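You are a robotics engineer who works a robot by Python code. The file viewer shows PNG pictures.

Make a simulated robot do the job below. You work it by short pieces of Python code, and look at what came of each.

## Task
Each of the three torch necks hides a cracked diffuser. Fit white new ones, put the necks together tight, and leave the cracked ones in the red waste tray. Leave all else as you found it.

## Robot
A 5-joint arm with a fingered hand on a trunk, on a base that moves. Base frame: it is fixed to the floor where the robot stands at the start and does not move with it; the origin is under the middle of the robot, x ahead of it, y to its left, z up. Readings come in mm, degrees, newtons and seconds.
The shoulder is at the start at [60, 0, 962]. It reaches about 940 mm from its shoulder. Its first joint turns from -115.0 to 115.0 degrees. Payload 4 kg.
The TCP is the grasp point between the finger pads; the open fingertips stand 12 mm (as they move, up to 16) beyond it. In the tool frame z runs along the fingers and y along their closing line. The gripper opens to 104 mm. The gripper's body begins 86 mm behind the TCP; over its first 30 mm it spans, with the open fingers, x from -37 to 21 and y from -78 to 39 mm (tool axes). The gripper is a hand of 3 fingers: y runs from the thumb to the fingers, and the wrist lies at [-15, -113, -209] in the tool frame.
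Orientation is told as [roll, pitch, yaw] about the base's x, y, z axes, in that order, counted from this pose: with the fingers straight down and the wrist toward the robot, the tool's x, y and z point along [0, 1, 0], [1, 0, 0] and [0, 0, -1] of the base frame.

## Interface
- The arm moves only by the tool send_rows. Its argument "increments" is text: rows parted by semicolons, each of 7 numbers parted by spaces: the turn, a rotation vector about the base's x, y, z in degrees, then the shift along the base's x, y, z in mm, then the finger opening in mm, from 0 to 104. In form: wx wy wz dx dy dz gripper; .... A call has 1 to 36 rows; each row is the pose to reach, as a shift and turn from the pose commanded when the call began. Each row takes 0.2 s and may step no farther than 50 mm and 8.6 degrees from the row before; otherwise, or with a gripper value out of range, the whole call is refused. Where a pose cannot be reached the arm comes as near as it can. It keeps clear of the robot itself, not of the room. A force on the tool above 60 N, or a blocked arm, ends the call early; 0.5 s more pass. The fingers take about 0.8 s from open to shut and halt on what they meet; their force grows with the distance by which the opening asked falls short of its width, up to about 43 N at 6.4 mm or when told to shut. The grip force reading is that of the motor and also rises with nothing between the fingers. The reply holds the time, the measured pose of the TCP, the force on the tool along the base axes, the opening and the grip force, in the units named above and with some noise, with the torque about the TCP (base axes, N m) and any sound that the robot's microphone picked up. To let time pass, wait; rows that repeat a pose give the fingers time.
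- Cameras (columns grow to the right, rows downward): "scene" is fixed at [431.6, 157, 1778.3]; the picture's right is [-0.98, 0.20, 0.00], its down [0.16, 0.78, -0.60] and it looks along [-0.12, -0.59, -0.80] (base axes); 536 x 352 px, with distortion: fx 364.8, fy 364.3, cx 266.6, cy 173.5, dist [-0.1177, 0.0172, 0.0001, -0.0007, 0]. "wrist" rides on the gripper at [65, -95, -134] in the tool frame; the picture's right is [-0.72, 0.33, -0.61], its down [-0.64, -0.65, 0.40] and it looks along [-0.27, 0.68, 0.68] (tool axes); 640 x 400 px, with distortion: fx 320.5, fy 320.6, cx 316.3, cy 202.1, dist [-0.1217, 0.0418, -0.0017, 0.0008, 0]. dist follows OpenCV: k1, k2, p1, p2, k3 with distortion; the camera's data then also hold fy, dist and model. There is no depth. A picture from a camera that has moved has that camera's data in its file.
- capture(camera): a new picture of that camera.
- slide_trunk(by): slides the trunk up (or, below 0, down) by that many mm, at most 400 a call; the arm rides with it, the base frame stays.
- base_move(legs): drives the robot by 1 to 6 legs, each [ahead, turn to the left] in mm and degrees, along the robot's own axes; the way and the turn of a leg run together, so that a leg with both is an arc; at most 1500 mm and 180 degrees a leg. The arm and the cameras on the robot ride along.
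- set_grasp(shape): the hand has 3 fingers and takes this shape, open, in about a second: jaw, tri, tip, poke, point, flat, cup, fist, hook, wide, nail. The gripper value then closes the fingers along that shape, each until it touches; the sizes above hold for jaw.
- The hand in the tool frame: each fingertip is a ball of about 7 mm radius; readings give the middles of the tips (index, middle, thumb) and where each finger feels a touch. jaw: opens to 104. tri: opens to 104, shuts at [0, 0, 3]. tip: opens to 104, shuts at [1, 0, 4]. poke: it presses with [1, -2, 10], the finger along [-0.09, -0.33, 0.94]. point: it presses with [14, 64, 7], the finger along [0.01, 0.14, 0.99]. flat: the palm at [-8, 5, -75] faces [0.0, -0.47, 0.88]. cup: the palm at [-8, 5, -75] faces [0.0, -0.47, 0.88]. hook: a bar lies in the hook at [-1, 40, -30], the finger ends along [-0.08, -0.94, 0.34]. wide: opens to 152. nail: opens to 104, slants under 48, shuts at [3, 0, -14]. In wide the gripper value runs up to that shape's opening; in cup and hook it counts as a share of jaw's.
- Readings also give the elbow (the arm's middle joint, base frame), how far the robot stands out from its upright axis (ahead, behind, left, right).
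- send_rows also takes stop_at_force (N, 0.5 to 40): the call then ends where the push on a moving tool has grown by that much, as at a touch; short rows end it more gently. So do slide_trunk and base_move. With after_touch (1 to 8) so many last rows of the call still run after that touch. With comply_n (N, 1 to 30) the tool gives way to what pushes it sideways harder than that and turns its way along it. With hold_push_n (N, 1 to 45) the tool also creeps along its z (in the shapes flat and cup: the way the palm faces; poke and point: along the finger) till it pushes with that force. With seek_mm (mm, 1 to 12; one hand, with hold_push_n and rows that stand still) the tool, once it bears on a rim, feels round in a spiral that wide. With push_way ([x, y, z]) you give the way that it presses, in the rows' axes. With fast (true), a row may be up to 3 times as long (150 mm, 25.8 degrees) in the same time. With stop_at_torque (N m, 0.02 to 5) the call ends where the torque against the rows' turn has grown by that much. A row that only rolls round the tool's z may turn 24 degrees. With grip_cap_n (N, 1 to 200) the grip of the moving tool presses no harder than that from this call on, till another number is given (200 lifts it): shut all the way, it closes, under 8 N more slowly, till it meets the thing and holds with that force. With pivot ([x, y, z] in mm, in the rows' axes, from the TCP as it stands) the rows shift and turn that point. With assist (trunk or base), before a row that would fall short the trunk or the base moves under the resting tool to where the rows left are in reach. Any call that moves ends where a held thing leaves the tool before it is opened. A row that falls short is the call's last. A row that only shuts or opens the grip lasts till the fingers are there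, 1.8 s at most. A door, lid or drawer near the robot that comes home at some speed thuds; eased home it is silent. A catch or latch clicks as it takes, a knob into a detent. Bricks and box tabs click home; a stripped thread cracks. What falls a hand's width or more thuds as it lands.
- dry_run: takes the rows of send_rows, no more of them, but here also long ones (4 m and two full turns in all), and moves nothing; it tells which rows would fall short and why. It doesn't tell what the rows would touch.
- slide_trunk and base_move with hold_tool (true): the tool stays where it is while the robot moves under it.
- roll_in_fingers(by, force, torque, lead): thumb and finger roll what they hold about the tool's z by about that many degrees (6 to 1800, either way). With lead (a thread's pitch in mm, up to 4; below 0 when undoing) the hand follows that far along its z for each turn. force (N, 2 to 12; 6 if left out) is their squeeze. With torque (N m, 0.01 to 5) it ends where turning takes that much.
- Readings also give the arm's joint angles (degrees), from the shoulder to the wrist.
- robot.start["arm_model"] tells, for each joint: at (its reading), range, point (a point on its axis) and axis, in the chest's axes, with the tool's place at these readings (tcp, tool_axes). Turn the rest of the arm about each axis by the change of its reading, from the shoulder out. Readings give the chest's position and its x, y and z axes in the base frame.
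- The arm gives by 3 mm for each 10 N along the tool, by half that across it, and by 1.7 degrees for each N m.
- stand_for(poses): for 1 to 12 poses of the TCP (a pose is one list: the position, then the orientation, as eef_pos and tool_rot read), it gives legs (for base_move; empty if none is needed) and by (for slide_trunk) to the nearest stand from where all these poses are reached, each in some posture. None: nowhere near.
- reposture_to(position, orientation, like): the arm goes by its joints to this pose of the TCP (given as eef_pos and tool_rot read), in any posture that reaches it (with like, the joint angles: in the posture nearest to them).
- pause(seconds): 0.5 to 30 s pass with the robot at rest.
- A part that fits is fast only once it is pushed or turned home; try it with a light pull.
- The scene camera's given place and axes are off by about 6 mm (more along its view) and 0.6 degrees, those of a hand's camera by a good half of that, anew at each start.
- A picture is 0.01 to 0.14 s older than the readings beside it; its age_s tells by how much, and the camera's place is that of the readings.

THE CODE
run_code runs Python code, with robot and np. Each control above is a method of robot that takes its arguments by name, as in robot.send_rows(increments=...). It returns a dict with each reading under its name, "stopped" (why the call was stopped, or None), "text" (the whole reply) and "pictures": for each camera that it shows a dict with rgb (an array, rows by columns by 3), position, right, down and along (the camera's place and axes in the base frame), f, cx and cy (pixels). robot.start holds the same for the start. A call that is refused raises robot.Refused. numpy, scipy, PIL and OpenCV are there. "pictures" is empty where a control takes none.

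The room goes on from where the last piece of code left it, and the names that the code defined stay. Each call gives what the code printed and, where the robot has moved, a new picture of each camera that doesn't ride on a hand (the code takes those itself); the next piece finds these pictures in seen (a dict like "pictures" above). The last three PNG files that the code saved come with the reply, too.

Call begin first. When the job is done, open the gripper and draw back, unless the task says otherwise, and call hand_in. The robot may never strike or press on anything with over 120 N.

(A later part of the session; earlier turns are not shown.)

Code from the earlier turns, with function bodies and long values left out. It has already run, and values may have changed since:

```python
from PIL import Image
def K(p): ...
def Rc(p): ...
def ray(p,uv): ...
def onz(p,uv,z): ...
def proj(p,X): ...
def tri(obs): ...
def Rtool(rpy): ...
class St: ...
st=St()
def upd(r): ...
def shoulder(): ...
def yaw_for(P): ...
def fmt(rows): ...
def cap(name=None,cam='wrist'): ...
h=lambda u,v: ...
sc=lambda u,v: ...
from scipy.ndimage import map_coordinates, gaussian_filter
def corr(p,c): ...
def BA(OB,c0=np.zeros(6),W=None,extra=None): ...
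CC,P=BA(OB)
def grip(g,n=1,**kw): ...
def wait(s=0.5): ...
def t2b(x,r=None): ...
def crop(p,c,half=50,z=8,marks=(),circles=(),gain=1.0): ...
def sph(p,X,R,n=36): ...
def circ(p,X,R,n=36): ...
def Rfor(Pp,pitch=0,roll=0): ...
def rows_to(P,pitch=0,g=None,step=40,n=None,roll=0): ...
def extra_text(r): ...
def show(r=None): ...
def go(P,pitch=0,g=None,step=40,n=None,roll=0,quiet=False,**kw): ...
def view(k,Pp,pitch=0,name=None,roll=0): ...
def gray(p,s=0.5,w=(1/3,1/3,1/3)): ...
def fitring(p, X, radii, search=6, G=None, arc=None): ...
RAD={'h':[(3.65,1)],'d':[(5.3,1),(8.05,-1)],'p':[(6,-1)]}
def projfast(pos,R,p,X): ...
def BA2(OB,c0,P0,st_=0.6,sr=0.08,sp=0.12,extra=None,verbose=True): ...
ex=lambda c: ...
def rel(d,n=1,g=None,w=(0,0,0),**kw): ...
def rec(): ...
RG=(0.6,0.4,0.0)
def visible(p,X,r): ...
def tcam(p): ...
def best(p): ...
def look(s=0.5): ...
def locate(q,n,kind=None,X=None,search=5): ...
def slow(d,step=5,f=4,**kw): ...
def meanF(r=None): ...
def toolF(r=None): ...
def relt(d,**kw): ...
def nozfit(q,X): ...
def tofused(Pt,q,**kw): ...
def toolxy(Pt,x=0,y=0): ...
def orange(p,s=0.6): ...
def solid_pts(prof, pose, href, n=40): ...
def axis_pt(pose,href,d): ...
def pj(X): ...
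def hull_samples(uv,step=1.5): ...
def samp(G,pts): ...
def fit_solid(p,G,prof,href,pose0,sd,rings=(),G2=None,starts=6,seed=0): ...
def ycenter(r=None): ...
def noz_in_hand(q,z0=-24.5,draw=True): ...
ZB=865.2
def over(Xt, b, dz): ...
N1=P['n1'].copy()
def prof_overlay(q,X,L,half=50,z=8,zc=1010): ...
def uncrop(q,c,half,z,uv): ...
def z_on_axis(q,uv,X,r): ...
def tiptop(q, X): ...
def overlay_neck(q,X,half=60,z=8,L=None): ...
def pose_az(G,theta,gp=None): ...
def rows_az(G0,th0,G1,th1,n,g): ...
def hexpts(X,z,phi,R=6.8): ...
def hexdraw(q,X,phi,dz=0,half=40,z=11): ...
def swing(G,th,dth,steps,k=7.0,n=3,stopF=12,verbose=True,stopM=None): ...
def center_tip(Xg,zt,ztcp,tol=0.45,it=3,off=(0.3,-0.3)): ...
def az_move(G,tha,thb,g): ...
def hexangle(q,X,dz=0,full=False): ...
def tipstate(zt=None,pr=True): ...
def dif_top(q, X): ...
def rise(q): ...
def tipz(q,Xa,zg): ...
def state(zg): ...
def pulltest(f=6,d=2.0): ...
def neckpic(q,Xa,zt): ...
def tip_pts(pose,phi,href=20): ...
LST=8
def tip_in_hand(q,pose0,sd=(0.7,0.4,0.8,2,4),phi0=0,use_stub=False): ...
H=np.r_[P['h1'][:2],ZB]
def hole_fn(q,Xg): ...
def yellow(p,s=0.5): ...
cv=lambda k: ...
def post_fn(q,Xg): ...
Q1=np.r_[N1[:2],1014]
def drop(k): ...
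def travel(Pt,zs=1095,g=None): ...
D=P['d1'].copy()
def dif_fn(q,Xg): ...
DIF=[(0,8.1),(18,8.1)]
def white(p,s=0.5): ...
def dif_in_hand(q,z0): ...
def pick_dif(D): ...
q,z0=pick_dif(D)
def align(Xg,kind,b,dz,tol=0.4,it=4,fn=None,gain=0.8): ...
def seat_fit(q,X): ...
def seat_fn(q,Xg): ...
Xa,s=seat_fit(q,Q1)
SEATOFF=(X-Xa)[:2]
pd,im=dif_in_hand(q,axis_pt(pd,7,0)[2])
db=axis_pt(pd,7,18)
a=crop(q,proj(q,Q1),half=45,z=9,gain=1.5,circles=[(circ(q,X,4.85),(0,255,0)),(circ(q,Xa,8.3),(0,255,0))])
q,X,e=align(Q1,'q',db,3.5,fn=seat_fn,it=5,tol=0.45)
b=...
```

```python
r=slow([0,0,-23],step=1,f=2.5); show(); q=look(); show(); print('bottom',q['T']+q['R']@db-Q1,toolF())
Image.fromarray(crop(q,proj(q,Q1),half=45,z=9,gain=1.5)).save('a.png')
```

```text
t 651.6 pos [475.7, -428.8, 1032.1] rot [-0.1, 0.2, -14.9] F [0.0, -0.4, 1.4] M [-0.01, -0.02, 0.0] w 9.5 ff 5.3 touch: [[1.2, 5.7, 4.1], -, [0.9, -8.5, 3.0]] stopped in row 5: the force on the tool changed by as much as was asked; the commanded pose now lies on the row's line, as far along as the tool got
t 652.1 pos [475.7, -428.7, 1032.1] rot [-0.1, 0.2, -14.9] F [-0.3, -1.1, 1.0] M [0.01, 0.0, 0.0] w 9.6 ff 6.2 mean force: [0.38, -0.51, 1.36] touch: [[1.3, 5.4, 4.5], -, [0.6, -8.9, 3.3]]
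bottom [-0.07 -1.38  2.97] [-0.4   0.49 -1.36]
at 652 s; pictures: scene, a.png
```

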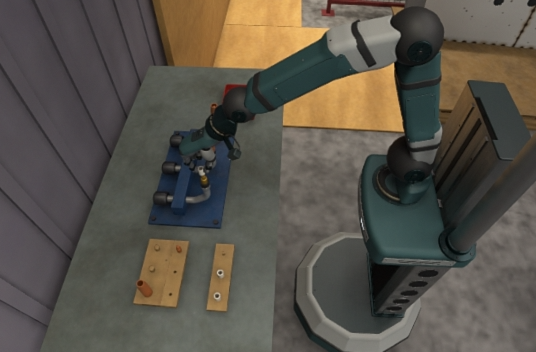

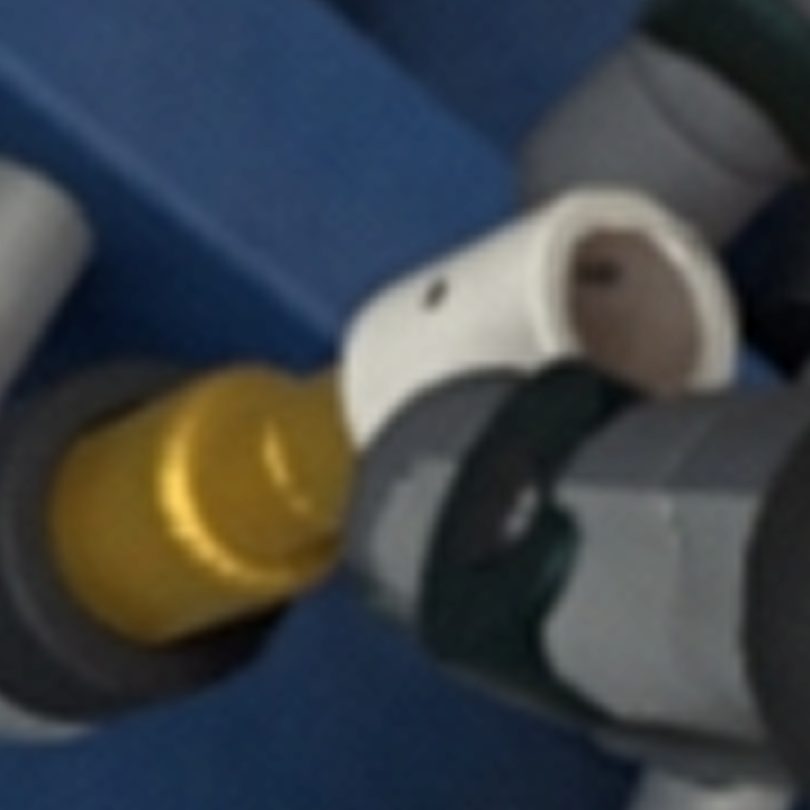

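```python
pd,im=dif_in_hand(q,axis_pt(pd,7,0)[2]); db=axis_pt(pd,7,18)
X,s=seat_fn(q,Q1); B=q['T']+q['R']@db; Y=onz(q,proj(q,X),B[2]); e=Y-B; print(X,B,e,q['R'].T@e)
rel([e[0]*0.4,e[1]*0.4,2]); rel([e[0]*0.6,e[1]*0.6,0]); q=look(); show()
X,s=seat_fn(q,Q1); B2=q['T']+q['R']@db; Y=onz(q,proj(q,X),B[2]); print(B2,Y-B2)
r=slow([0,0,-10],step=1,f=2.5); show(); q=look(); show(); print('bottom',q['T']+q['R']@db-Q1,toolF())
Image.fromarray(crop(q,proj(q,Q1),half=45,z=9,gain=1.5)).save('a.png')
```

```text
touch 0.95 -1.5250000000000001 pose [ 0.07 -2.62  3.69  4.47  1.85] score -884 top [-0.15 -2.07 -3.28] bottom [ 0.43 -3.48 14.65]
[ 471.66 -428.15 1014.  ] [ 472.11 -428.29 1017.24] [-1.92  1.93  0.  ] [ 1.37 -2.35  0.01]
t 653.6 pos [473.6, -429.5, 1033.4] rot [0.0, 0.2, -14.9] F [0.3, 0.6, -0.1] M [0.0, 0.01, -0.01] w 9.7 ff 5.9 mean force: [-0.11, 0.17, 0.18] touch: [[0.1, 5.7, 3.8], -, [1.3, -9.1, 3.1]]
[ 471.04 -427.61 1018.55] [ 0.25  0.41 -1.31]
t 655.1 pos [473.1, -427.3, 1031.9] rot [0.0, 0.2, -14.8] F [-0.1, -0.4, 2.0] M [-0.04, -0.01, 0.02] w 10.3 ff 6.3 touch: [[0.4, 4.6, 3.4], -, [1.5, -8.7, 3.0]] stopped in row 5: the force on the tool changed by as much as was asked; the commanded pose now lies on the row's line, as far along as the tool got
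t 655.6 pos [473.1, -427.3, 1031.9] rot [0.0, 0.2, -14.8] F [1.1, -0.4, 1.0] M [-0.02, 0.01, -0.02] w 10.3 ff 6.0 mean force: [0.19, -0.48, 1.17] touch: [[0.8, 5.5, 4.4], -, [1.9, -8.8, 2.8]]
bottom [-1.66  1.38  3.49] [-0.42  0.3  -1.17]
at 656 s; pictures: scene, a.png
```

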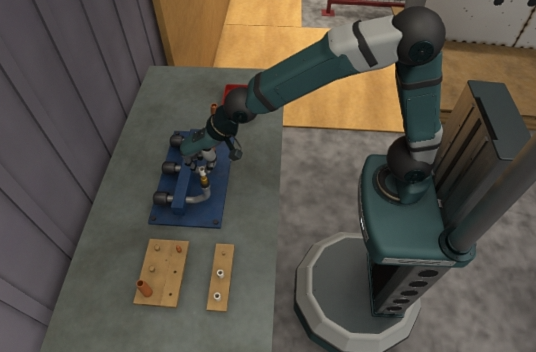

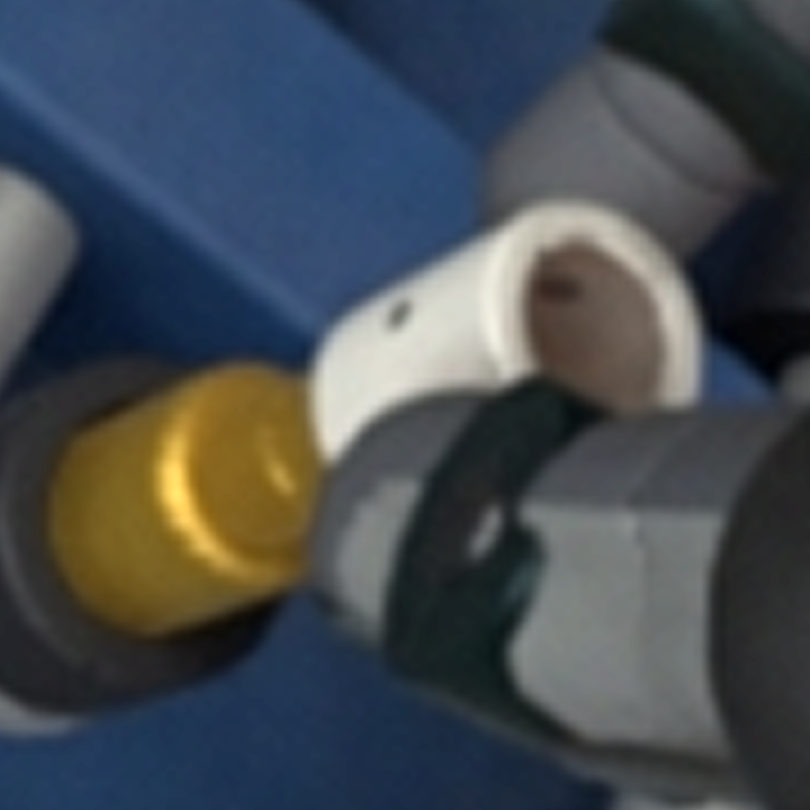

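```python
qc=q
pd,im=dif_in_hand(qc,axis_pt(pd,7,0)[2]); db=axis_pt(pd,7,18)
rel([0,0,30],n=3); ob=[]; PV=[]
for Pt,pi,ro in [([470,-440,1062],0,0),([470,-490,1085],18,0),([410,-460,1060],0,0),([400,-470,1030],-5,0),([440,-450,1050],0,-25),([440,-440,1060],0,0)]:
    go(Pt,pi,roll=ro,step=20,quiet=True); q=look(); X,s=post_fn(q,Q1); print(X,round(s,1),q['T']); ob.append((q,proj(q,X))); PV.append(q)
print(tri(ob))
q=PV[3]; X=tri(ob)[0]
cs=[(circ(q,X,4.85),(0,255,0)),(circ(q,np.r_[X[:2],996],8.1),(0,255,0)),(circ(q,np.r_[X[:2],996],5),(0,255,0)),(circ(q,np.r_[X[:2],979.5],8.1),(0,255,0))]
Image.fromarray(np.hstack([im,crop(q,proj(q,X-[0,0,14]),half=35,z=11,gain=1.5,circles=cs)])).save('a.png')
```

```text
touch 1.35 -1.8000000000000005 pose [-0.24 -2.94  3.57  3.55 -1.07] score -954 top [-0.11 -2.51 -3.41] bottom [-0.44 -3.62 14.55]
[ 472.51 -428.07 1014.  ] 9.5 [ 471.67 -438.83 1061.61]
[ 471.91 -428.54 1014.  ] 8.4 [ 468.84 -492.16 1086.54]
[ 473.55 -427.54 1014.  ] 9.0 [ 412.47 -457.89 1058.49]
[ 472.53 -427.66 1014.  ] 8.2 [ 400.1  -469.71 1030.84]
[ 473.36 -427.41 1014.  ] 8.3 [ 441.31 -450.63 1050.83]
[ 472.63 -427.35 1014.  ] 8.3 [ 440.06 -439.62 1060.27]
(array([ 472.38, -427.54, 1014.64]), [0.28, 1.1, 0.68, 0.34, 0.61, 0.43])
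at 666 s; pictures: scene, a.png
```

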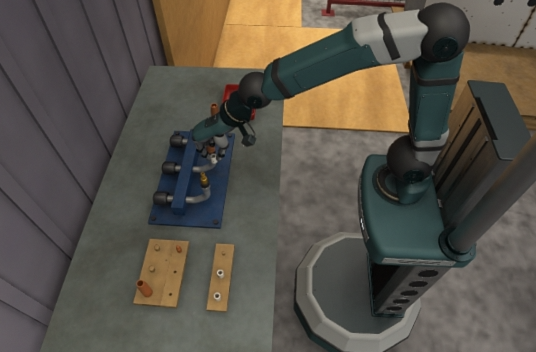

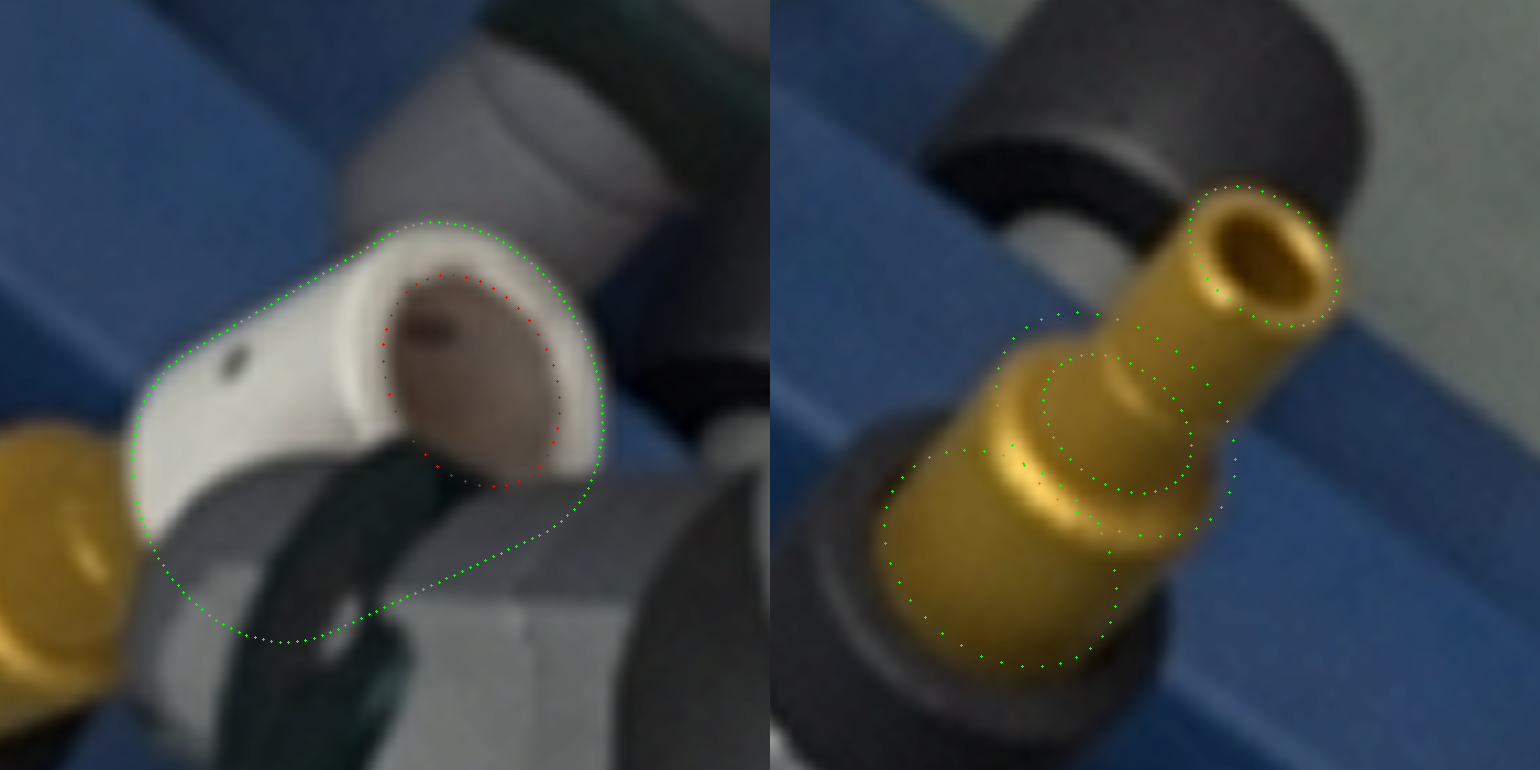

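```python
Q1=np.array([472.35,-427.5,1014.7])
q=look(); pd,im=dif_in_hand(q,-2.3); db=axis_pt(pd,7,19); print(db)
go(over(Q1,db,24),step=15,quiet=True)
q,X,e=align(Q1,'q',db,24,fn=post_fn,it=1,tol=0.7)
Xa,s=seat_fit(q,Q1); SEATOFF=(X-Xa)[:2]; print('seat off',SEATOFF,s)
slow([0,0,-19],step=4,f=2); show()
q,X,e=align(Q1,'q',db,4,fn=seat_fn,it=5,tol=0.45)
r=slow([0,0,-12],step=1,f=2); show(); q=look(); show(); X,s=seat_fn(q,Q1); print('bottom',q['T']+q['R']@db-X,toolF())
Image.fromarray(crop(q,proj(q,Q1),half=45,z=9,gain=1.5)).save('a.png')
```

```text
touch 1.15 -1.475 pose [-0.16 -2.89  4.34  4.69  0.55] score -988 top [-0.23 -2.32 -2.64] bottom [-0.06 -3.79 15.3 ]
[-0.05 -3.88 16.3 ]
target-part [ -1.47  -0.42 -24.71] score 8.3 X-Xg [0.19 0.48 0.  ]
target-part [  0.92  -0.28 -25.3 ] score 8.2 X-Xg [-0.12 -0.06  0.  ]
seat off [ 0.55 -0.67] 2.7264760774360974
t 671.0 pos [474.3, -426.6, 1038.4] rot [0.1, 0.0, -14.9] F [-0.4, -0.3, 0.5] M [-0.02, -0.03, 0.03] w 9.8 ff 5.5 touch: [[2.2, 5.1, 3.5], -, [-0.1, -9.5, 2.7]]
target-part [ 0.99 -0.97 -7.78] score 2.7 X-Xg [-1.08  0.49  0.  ]
target-part [-0.11  0.89 -2.71] score 2.7 X-Xg [-0.68 -0.09  0.  ]
target-part [-0.08  0.94 -2.71] score 2.7 X-Xg [-0.59 -0.04  0.  ]
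target-part [-0.31 -0.   -2.4 ] score 2.7 X-Xg [-0.17 -0.74  0.  ]
t 675.7 pos [476.2, -428.4, 1032.3] rot [-0.4, 0.0, -14.4] F [-0.2, -0.4, 1.6] M [0.01, -0.03, -0.04] w 9.8 ff 6.3 touch: [[1.3, 4.6, 3.2], -, [-0.1, -8.9, 3.1]] stopped in row 4: the force on the tool changed by as much as was asked; the commanded pose now lies on the row's line, as far along as the tool got
t 676.2 pos [476.2, -428.4, 1032.5] rot [-0.4, 0.0, -14.4] F [0.4, -0.7, 1.5] M [-0.03, 0.01, -0.02] w 8.3 ff 5.9 mean force: [0.23, -0.35, 1.27] touch: [[1.1, 5.6, 4.2], -, [0.5, -9.2, 3.2]]
bottom [0.24 0.42 1.55] [-0.29  0.31 -1.27]
at 676 s; pictures: scene, a.png
```

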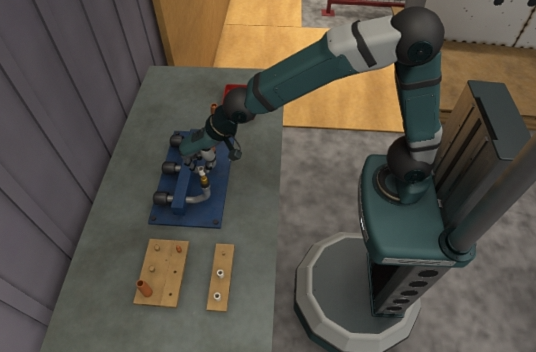

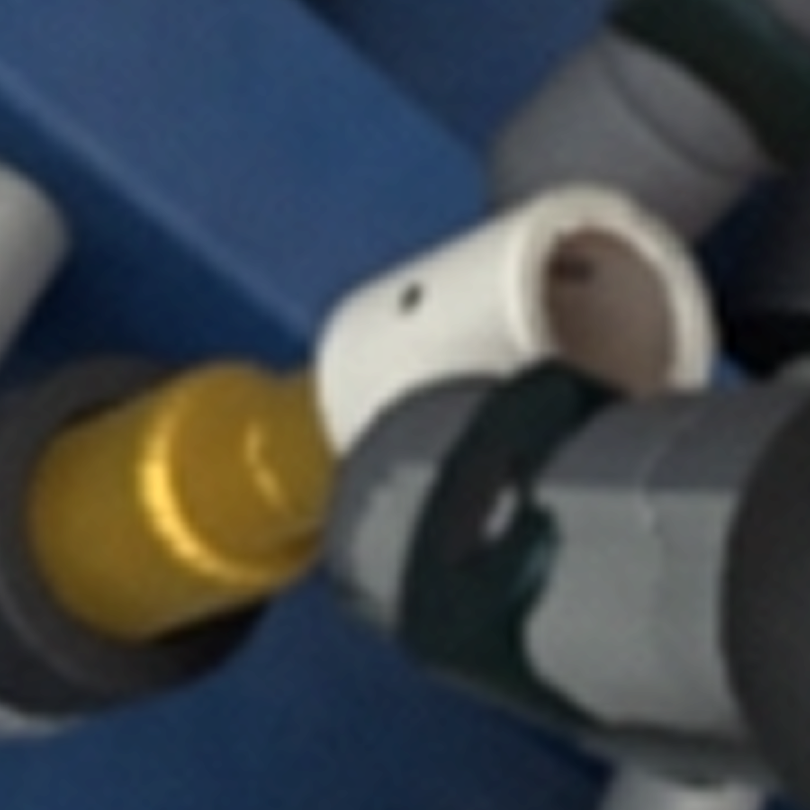

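```python
def wipe(radii=(0.9,1.6,2.3),c=(0,0),push=2.0,sink=2.0,nseg=3,per=5):
    z0=st.r['eef_pos'][2]; cur=np.zeros(2); c=np.array(c,float)
    for R_ in radii:
        for k in range(nseg):
            t=2*np.pi*(k+np.arange(1,per+1)/per)/nseg; pts=c+R_*np.c_[np.cos(t),np.sin(t)]
            rows=[[0,0,0,a[0]-cur[0],a[1]-cur[1],0,0] for a in pts]; cur=pts[-1]
            r=upd(robot.send_rows(increments=fmt(rows),hold_push_n=push)); print(R_,k,r['eef_pos'],r['force'],r['touch'][0],r['touch'][2],r['stopped'])
            if z0-r['eef_pos'][2]>sink: return True
            if r['stopped']: return False
    return False
ok=wipe(c=(-1.0,0.4)); print(ok)
q=look(); show(); X,s=seat_fn(q,Q1); print('bottom',q['T']+q['R']@db-X,toolF())
Image.fromarray(crop(q,proj(q,Q1),half=45,z=9,gain=1.5)).save('a.png')
```

```text
0.9 0 [474.7, -426.5, 1029.7] [0.2, -0.5, -0.6] [0.7, 5.4, 3.9] [0.6, -8.7, 3.1] None
True
t 678.1 pos [474.6, -426.5, 1029.5] rot [-0.3, -0.1, -14.3] F [0.5, -0.8, -0.3] M [-0.01, -0.03, 0.03] w 8.0 ff 6.2 mean force: [0.08, -0.27, 0.11] touch: [[1.6, 5.6, 5.2], -, [1.4, -9.9, 2.4]]
bottom [-1.32  1.86 -0.98] [-0.24  0.14 -0.11]
at 678 s; pictures: scene, a.png
```

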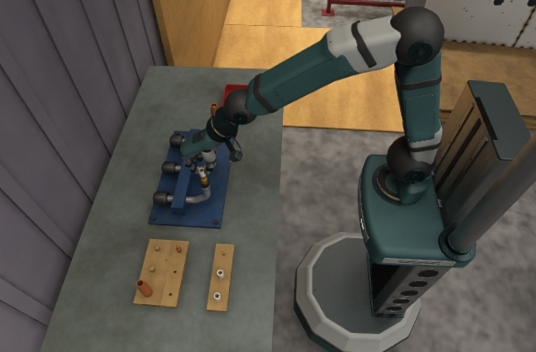

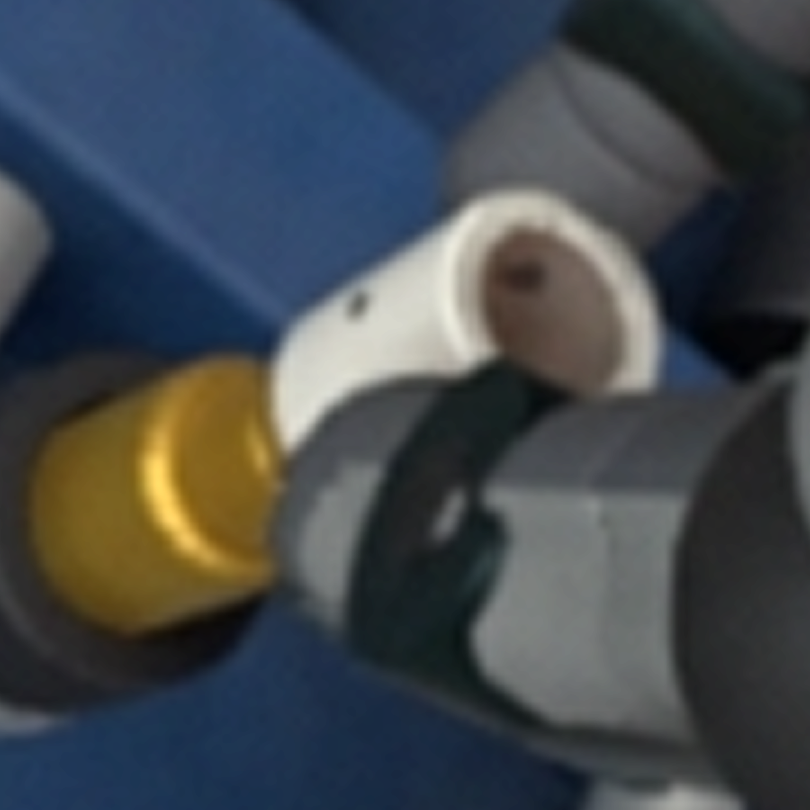

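```python
r=slow([0,0,-19],step=1,f=3); show(); q=look(); show(); X,s=seat_fn(q,Q1); print('bottom',q['T']+q['R']@db-X,toolF())
Image.fromarray(crop(q,proj(q,Q1),half=45,z=9,gain=1.5)).save('a.png')
```

```text
t 682.2 pos [475.1, -425.9, 1012.5] rot [-0.3, -0.1, -14.3] F [-0.8, -2.9, 0.2] M [-0.01, -0.01, 0.01] w 9.4 ff 6.4 touch: [[0.0, 4.7, 4.1], -, [-0.1, -9.9, 3.2]] stopped in row 18: the force on the tool changed by as much as was asked; the commanded pose now lies on the row's line, as far along as the tool got
t 682.8 pos [475.1, -425.9, 1012.5] rot [-0.3, -0.1, -14.3] F [-0.9, -2.7, 1.2] M [0.0, 0.01, 0.03] w 9.4 ff 5.4 mean force: [0.07, -2.41, 0.82] touch: [[0.4, 4.9, 3.6], -, [0.5, -9.8, 2.7]]
bottom [ -0.83   1.71 -18.29] [-2.32  0.66 -0.81]
at 683 s; pictures: scene, a.png
```

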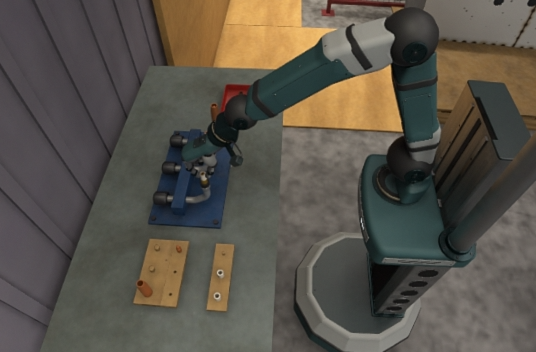

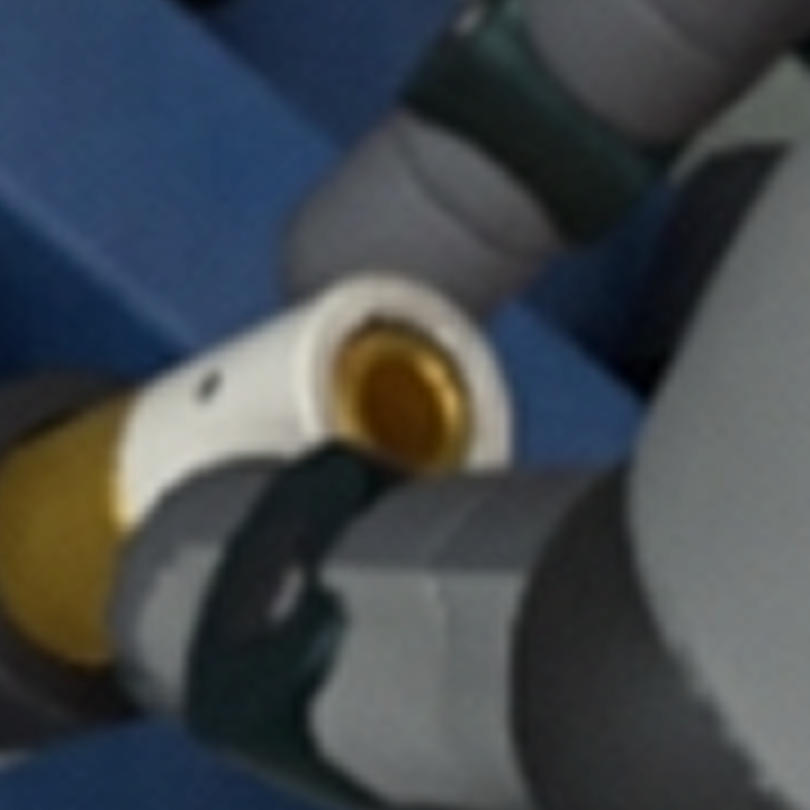

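```python
rel([0,-0.8,-0.8]); wait(); show()
grip(30); slow([0,0,35],step=7,f=3); q=look(); show(); X,s=post_fn(q,Q1); print(X,s); Y,s=dif_fn(q,Q1); print(Y,s)
a=crop(q,proj(q,Q1-[0,0,10]),half=40,z=10,gain=1.4)
go([400,-470,1075],step=20,quiet=True); go([400,-470,1030],pitch=-5,step=20,quiet=True); q=look()
Image.fromarray(np.hstack([a,crop(q,proj(q,Q1-[0,0,14]),half=40,z=10,gain=1.4)])).save('a.png')
```

```text
t 683.6 pos [475.1, -426.2, 1012.5] rot [-0.3, -0.1, -14.3] F [0.2, -2.5, 0.3] M [-0.05, -0.04, -0.01] w 9.5 ff 6.3 mean force: [-0.26, -2.29, 0.83] touch: [[1.6, 5.1, 4.8], -, [0.6, -9.7, 3.2]]
t 687.1 pos [475.1, -426.6, 1046.3] rot [-0.3, -0.1, -14.3] F [0.1, -0.5, -0.6] M [-0.05, 0.01, -0.04] w 30.0 ff 0.1 mean force: [0.04, 0.15, 0.22]
[ 474.31 -428.92 1014.7 ] 3.2040195296406466
[ 472.17 -426.4  1014.7 ] 8.334540190112081
at 690 s; pictures: scene, a.png
```

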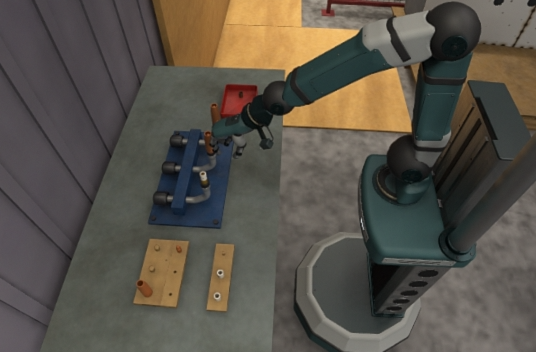

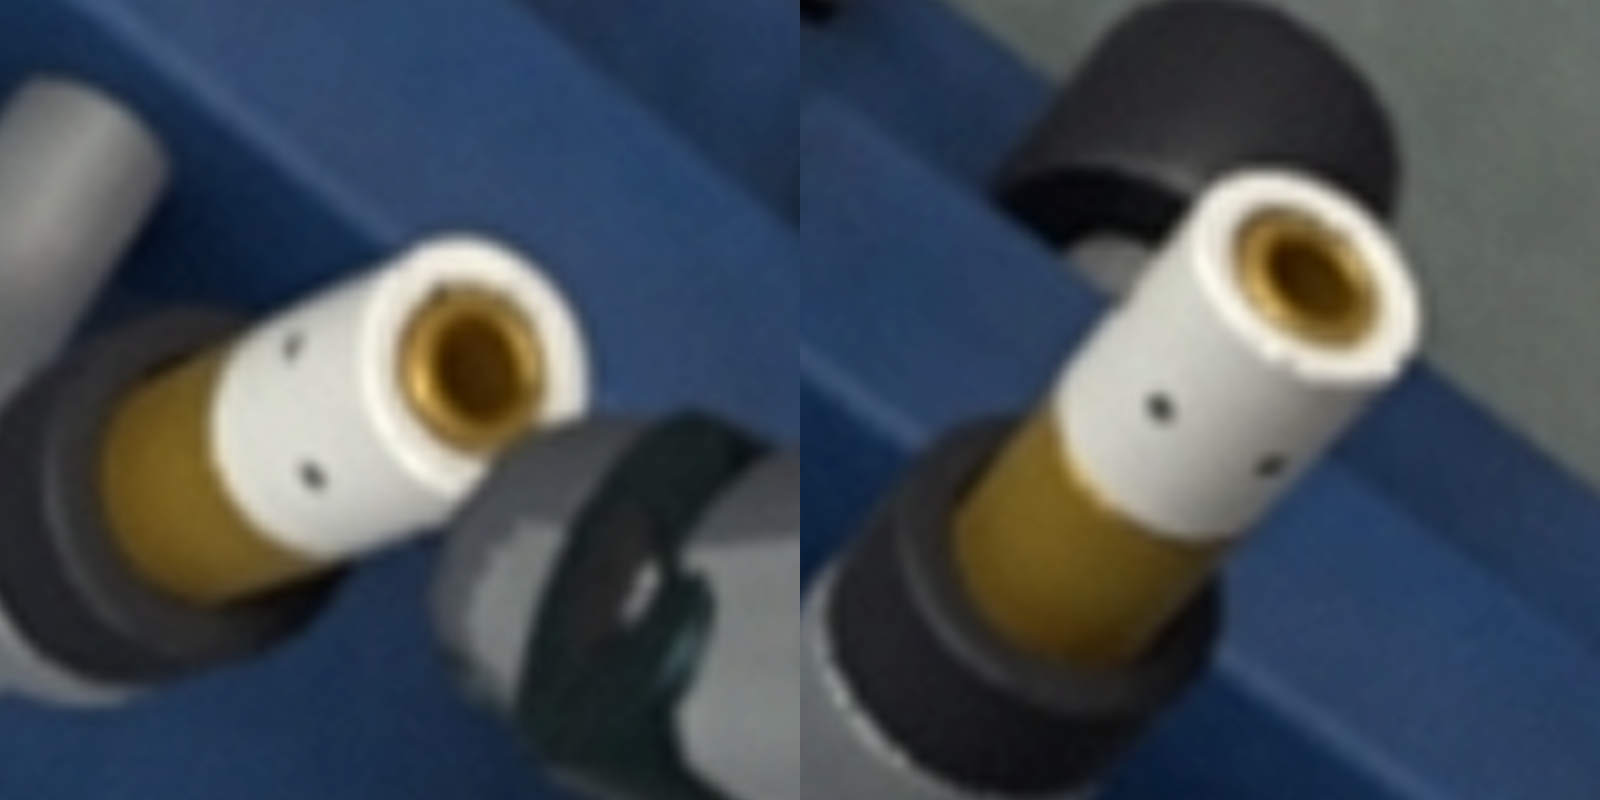

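```python
orange_old=orange
def orange(p,s=0.6):
    a=gaussian_filter(p['rgb'].astype(float),(s,s,0)); return (a[...,0]-a[...,1])/(a.sum(2)+30)*450
def tip_fn(q,Xg):
    return tiptop(q,Xg)
def tip_world(q,Xg,ztop,phi0=0,sd=(1.0,1.0,0.5,1.5,1.5)):
    c=q['R'].T@(np.r_[Xg[:2],ztop-20]-q['T']); x,im=tip_in_hand(q,[c[0],c[1],c[2],0,0],sd=sd,phi0=phi0); return x,im
go([400,-470,1085],step=20,quiet=True); travel(H+[0,0,55],g=27); q=look()
x,im=tip_world(q,H,ZB+30); c=x[:3].copy(); print('hex centre',q['T']+q['R']@c-H)
Xh=q['T']+q['R']@c
tofused(toolxy(np.r_[Xh[:2],879.2],0,0.7),q,step=6,stop_at_force=3); q=look(); show()
x,im2=tip_world(q,H,ZB+30,phi0=x[5]); print('hex centre',q['T']+q['R']@x[:3]-H,q['T'])
Image.fromarray(np.hstack([im,im2])).save('a.png')
```

```text
t 696.0 pos [568.5, -296.4, 921.9] rot [0.1, -0.1, -0.1] F [-0.6, -0.5, -0.2] M [-0.01, 0.0, 0.01] w 27.5 ff 0.1
pose [-1.4   1.22 47.71 -0.88 -0.32  1.28] scores [-1134, -1134, -1134, -1134] top [-1.29  0.91 27.71] stub end [-1.5   1.5  65.71]
hex centre [-0.22  0.35  9.49]
t 699.2 pos [570.3, -298.1, 879.2] rot [0.0, -0.1, -0.2] F [0.5, 0.4, -0.6] M [-0.02, -0.02, 0.01] w 27.5 ff 0.1 mean force: [0.16, 0.19, 0.01]
pose [ 0.38 -1.34  4.17 -0.05 -1.13 -2.15] scores [-1038, -1038, -1038, -1037] top [  0.77  -1.36 -15.82] stub end [ 0.02 -1.32 22.17]
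hex centre [0.04 0.55 9.7 ] [ 570.88 -298.35  879.08]
at 699 s; pictures: scene, a.png
```

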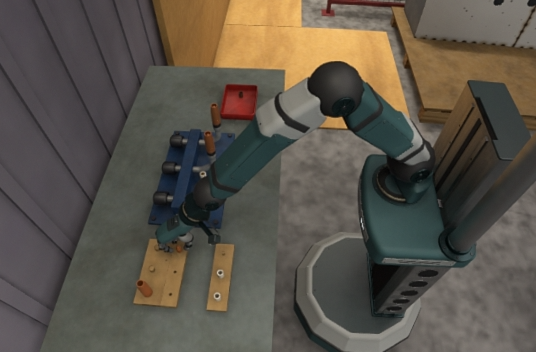

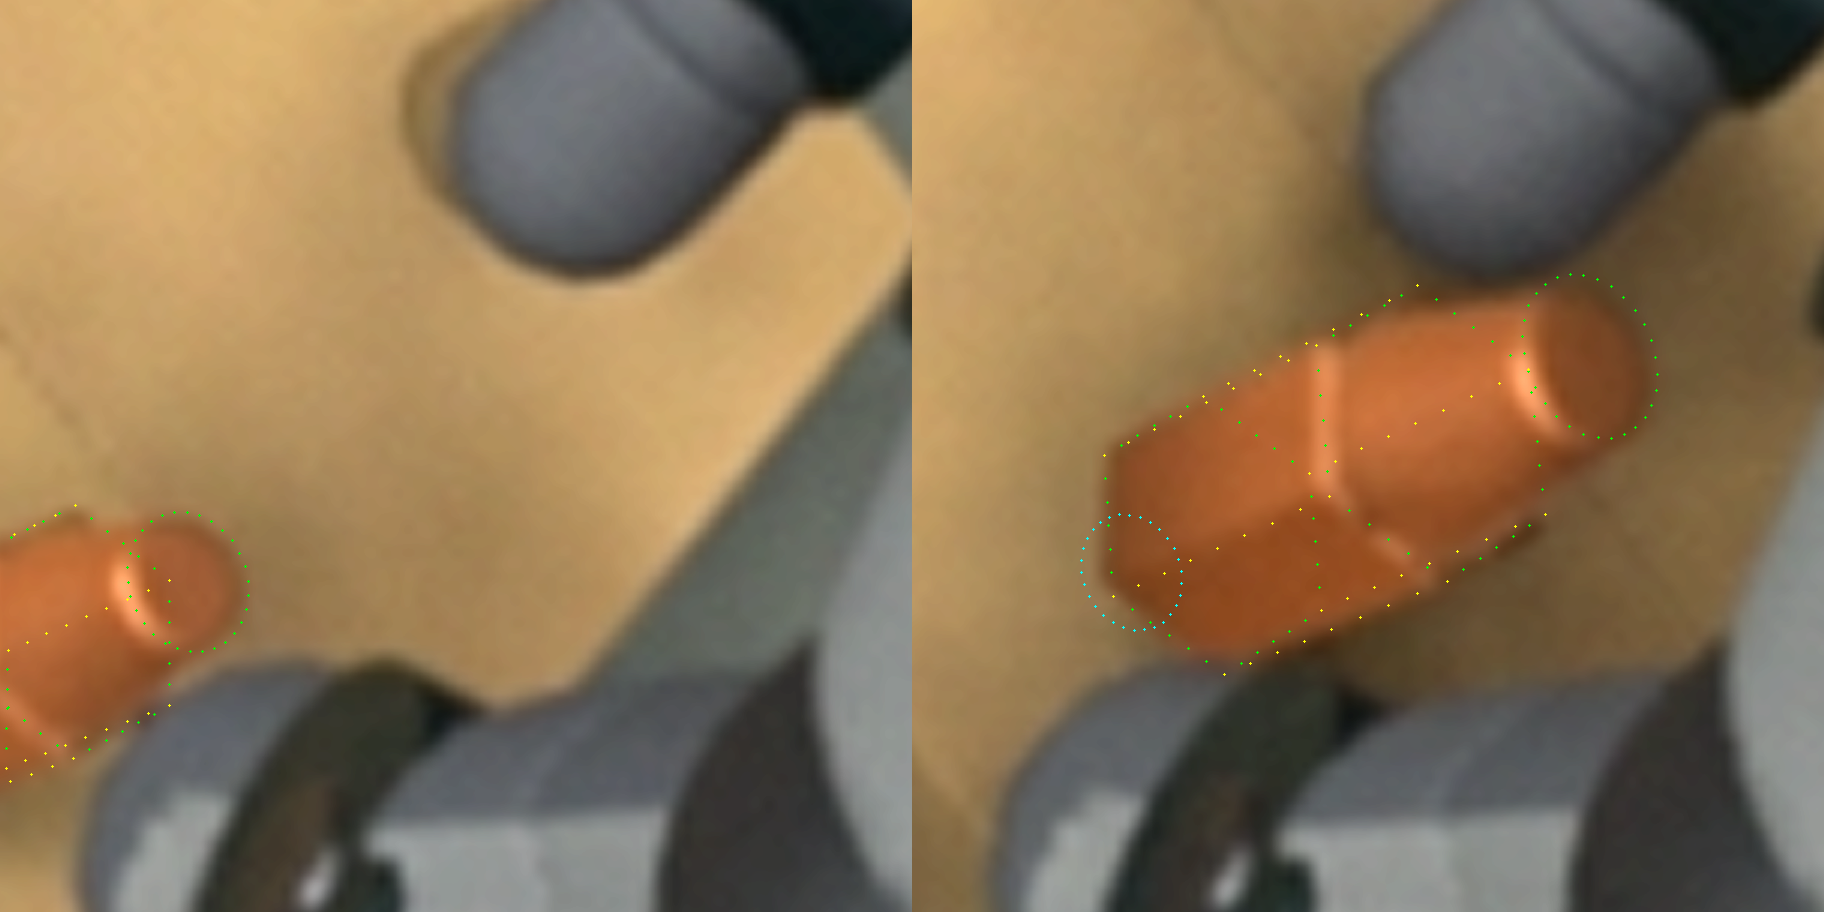

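```python
grip(0,grip_cap_n=9); wait(1.0); show(); print(st.r['fingertips'],toolF())
r=slow([0,0,20],step=2,f=3); q=look(); show()
xt,im=tip_in_hand(q,x[:5],phi0=0,sd=(0.8,0.8,0.4,2,4),use_stub=True)
stub=axis_pt(xt[:5],20,30+LST)
travel(over(Q1,stub,16),zs=1085)
q=look(); xt,im2=tip_in_hand(q,xt[:5],phi0=0,sd=(0.8,0.8,0.4,2,4),use_stub=True); stub=axis_pt(xt[:5],20,30+LST); show()
Image.fromarray(np.hstack([im,im2])).save('a.png')
```

```text
t 701.5 pos [570.5, -298.1, 879.2] rot [0.0, -0.2, -0.2] F [1.6, 0.3, -0.7] M [-0.03, -0.05, 0.0] w 7.4 ff 9.1 mean force: [0.77, -0.11, 0.16] touch: [[1.2, 4.4, 4.1], -, [0.3, -7.5, 3.5]]
[[1.6, 8.7, 3.6], [-8.5, -3.0, -56.2], [-0.5, -12.3, 3.1]] [-0.11  0.77 -0.16]
t 704.5 pos [569.3, -298.0, 898.2] rot [0.0, -0.1, -0.2] F [0.7, 0.1, -0.2] M [-0.01, 0.01, -0.04] w 6.8 ff 9.2 mean force: [0.1, -0.31, -0.78] touch: [[1.4, 4.4, 4.1], -, [0.3, -8.3, 2.8]]
pose [ 0.79  0.58  5.17 -7.97  0.41  7.7 ] scores [-866, -864, -863, -858] top [  0.64  -2.2  -14.64] stub end [ 0.92  3.07 23.  ]
t 708.8 pos [469.1, -428.5, 1053.7] rot [0.0, -0.3, -15.1] F [0.2, 0.3, -0.4] M [-0.03, 0.0, 0.0] w 7.1 ff 9.0 touch: [[1.5, 4.0, 4.3], -, [1.4, -7.2, 3.1]]
pose [  0.35   2.34   5.46 -11.23  -0.13   9.95] scores [-1048, -1048, -1047, -1039] top [  0.4   -1.56 -14.15] stub end [ 0.31  5.84 23.12]
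t 709.3 pos [469.1, -428.1, 1053.6] rot [0.0, -0.3, -15.1] F [0.2, 0.0, -0.4] M [-0.01, 0.02, 0.01] w 7.1 ff 9.2 mean force: [0.0, -0.09, 0.02] touch: [[2.1, 4.2, 3.8], -, [0.9, -8.3, 3.9]]
at 709 s; pictures: scene, a.png
```

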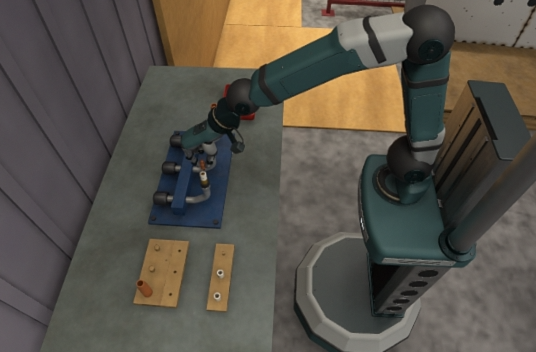

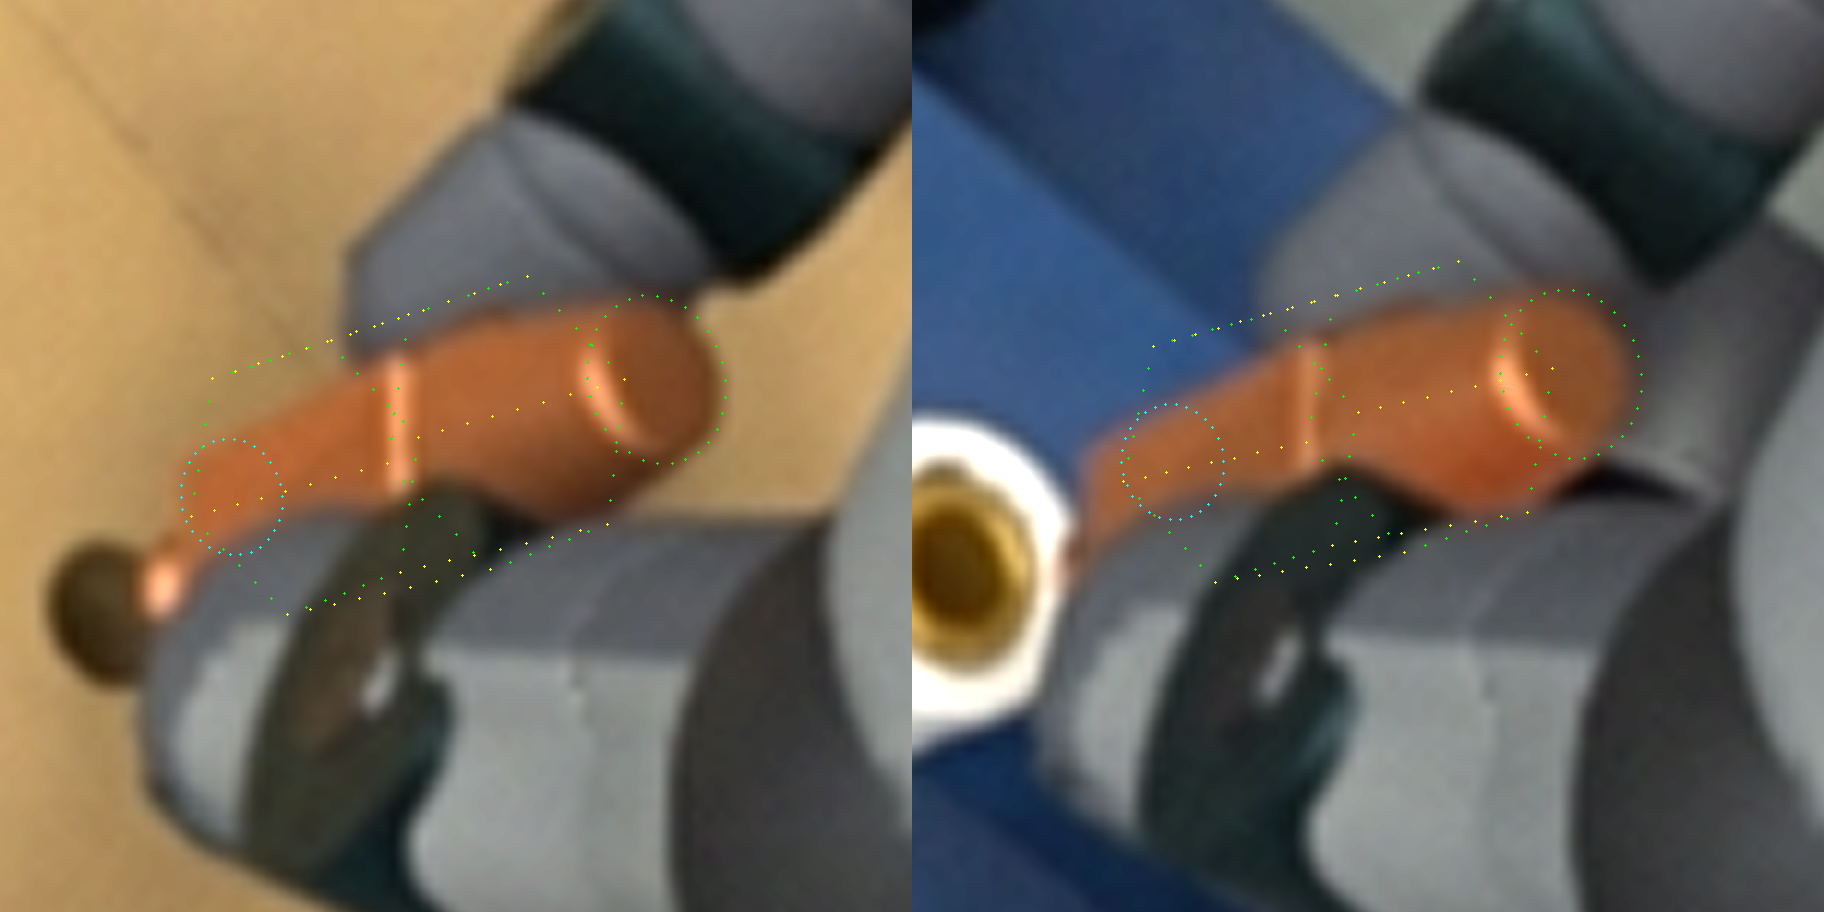

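```python
xt,im=tip_in_hand(q,[0.6,-1.7,4.1,0,0],phi0=0,sd=(0.7,0.4,0.4,2,3)); stub=axis_pt(xt[:5],20,30+LST)
def bore_fn(q,Xg):
    # white diffuser top round the brass post: inner edge of the white ring, and the dark bore
    o=q['position']; a0=np.arctan2(o[1]-Xg[1],o[0]-Xg[0]); arc=a0+np.linspace(-2.0,2.0,40)
    uv,s=fitring(q,Xg,[(3.1,1)],search=2,G=gray(q,0.4,RG),arc=arc); return onz(q,uv,Xg[2]),s
def bore_fn2(q,Xg):
    o=q['position']; a0=np.arctan2(o[1]-Xg[1],o[0]-Xg[0]); arc=a0+np.linspace(-1.8,1.8,40)
    uv,s=fitring(q,Xg,[(5.4,1)],search=4,G=white(q),arc=arc); X=onz(q,uv,Xg[2])
    return bore_fn(q,X)
q,X,e=align(Q1,'q',stub,17,fn=bore_fn2,it=1,tol=0.7)
Xa,s=seat_fit(q,Q1); SEATOFF=(X-Xa)[:2]; print('seat off',SEATOFF,s)
a=crop(q,proj(q,Q1),half=38,z=12,gain=1.3,circles=[(circ(q,X,3.1),(0,255,0)),(circ(q,Xa,8.3),(0,255,0))])
Image.fromarray(np.hstack([im,a])).save('a.png')
```

```text
pose [ 1.09 -1.26  4.47 -0.85 -0.25  1.35] scores [-964, -964, -964, -964] top [  1.17  -1.55 -15.53] stub end [ 1.01 -0.99 22.46]
target-part [  3.36   0.44 -16.07] score 4.4 X-Xg [-0.91  0.91  0.  ]
target-part [  0.51  -0.05 -18.11] score 4.8 X-Xg [-0.29  0.18  0.  ]
seat off [ 0.58 -0.47] 2.656085960288421
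at 711 s; pictures: scene, a.png
```

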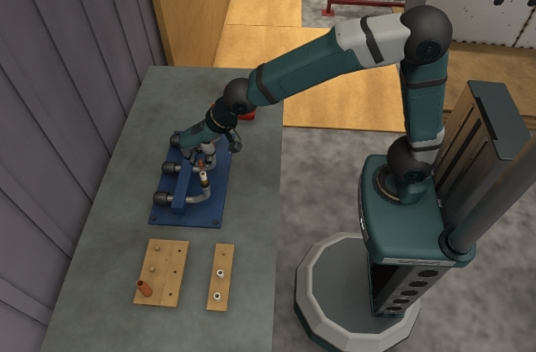

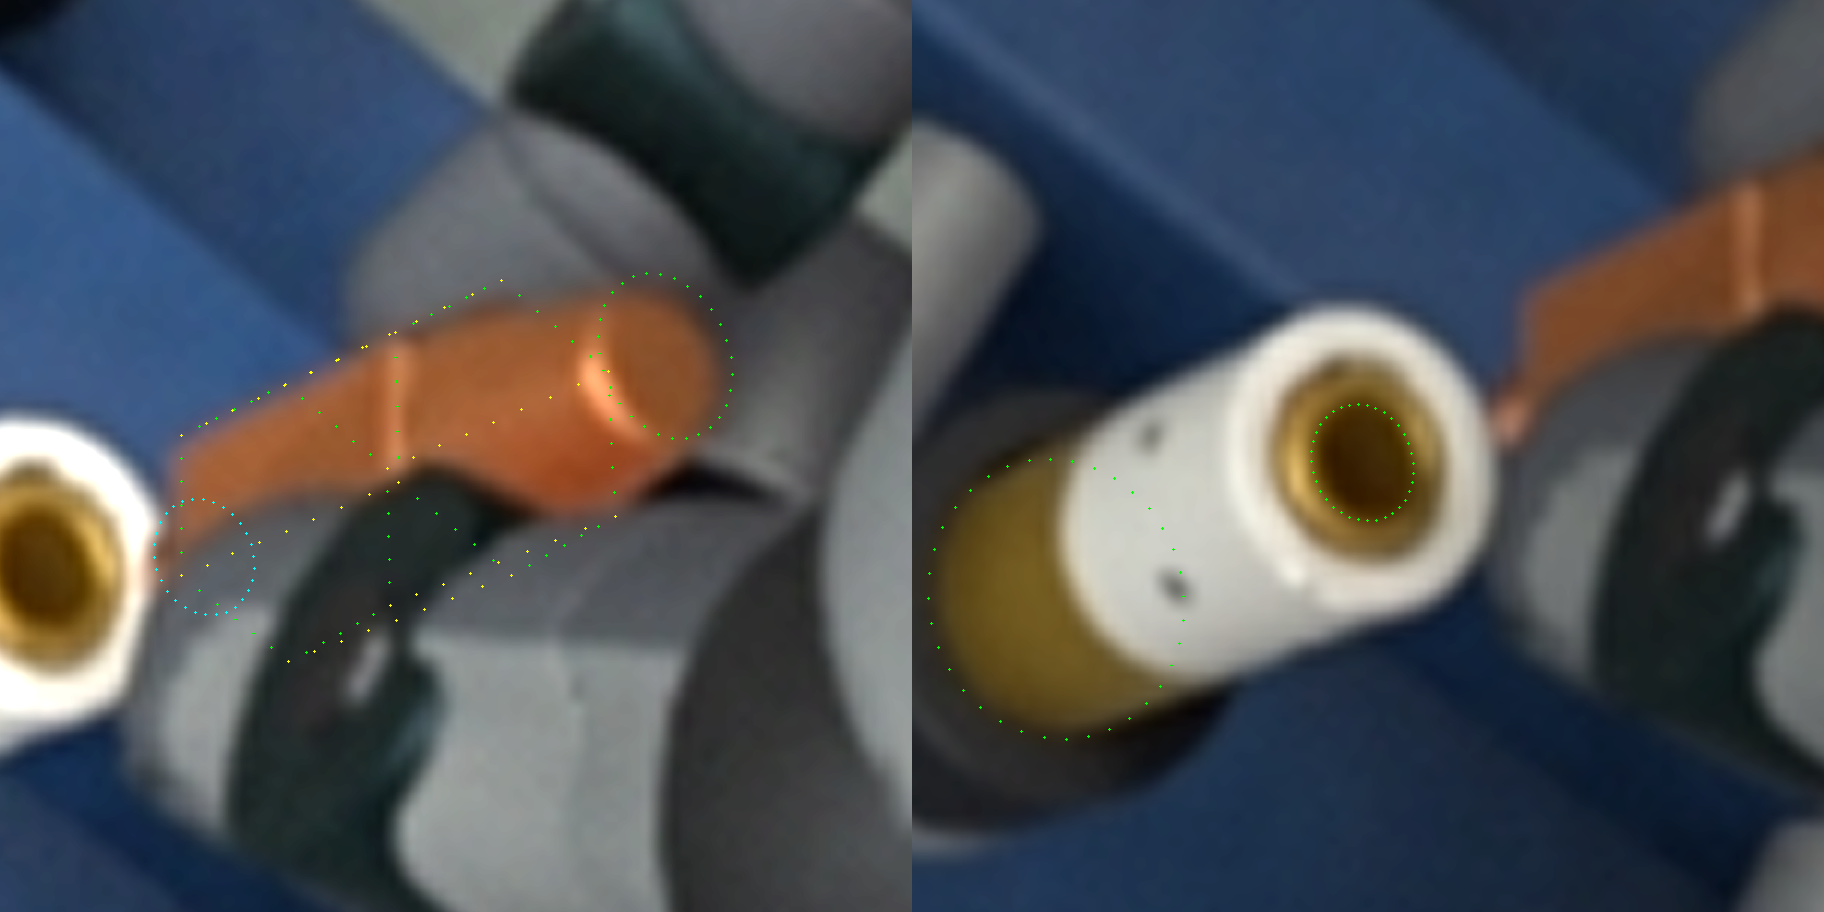

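```python
stub=np.array([0.9,-1.8,22.5])
slow([0,0,-13],step=3,f=2); show()
q,X,e=align(Q1,'q',stub,4,fn=seat_fn,it=5,tol=0.45)
a=crop(q,proj(q,Q1),half=38,z=11,gain=1.3,circles=[(circ(q,X,3.1),(0,255,0))])
r=slow([0,0,-14],step=1,f=2); show(); q=look(); show(); X,s=seat_fn(q,Q1); print('stub end',q['T']+q['R']@stub-X,toolF())
Image.fromarray(np.hstack([a,crop(q,proj(q,Q1),half=38,z=11,gain=1.3,circles=[(circ(q,X,3.1),(0,255,0))])])).save('a.png')
```

```text
t 712.5 pos [472.9, -428.2, 1041.3] rot [0.0, 0.2, -14.9] F [-0.4, -0.8, -0.6] M [0.01, -0.02, -0.03] w 6.5 ff 8.8 touch: [[0.5, 3.4, 4.5], -, [1.0, -7.8, 3.0]]
target-part [ 0.03 -0.37 -3.67] score 2.7 X-Xg [-0.2 -0.6  0. ]
t 715.0 pos [474.4, -427.9, 1033.8] rot [0.0, 0.1, -14.9] F [-0.3, 0.9, 0.0] M [-0.04, 0.0, 0.02] w 6.7 ff 9.4 touch: [[1.9, 3.9, 4.0], -, [-0.2, -7.8, 3.6]] stopped in row 8: the force on the tool changed by as much as was asked; the commanded pose now lies on the row's line, as far along as the tool got
t 715.6 pos [474.4, -427.9, 1033.8] rot [0.0, 0.1, -14.9] F [-0.3, 1.2, 0.4] M [0.02, 0.01, -0.03] w 6.7 ff 9.3 mean force: [-0.89, 0.73, 0.32] touch: [[1.9, 4.4, 3.2], -, [-0.1, -7.4, 4.0]]
stub end [ 0.76  0.08 -3.61] [ 0.48 -1.05 -0.32]
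at 716 s; pictures: scene, a.png
```

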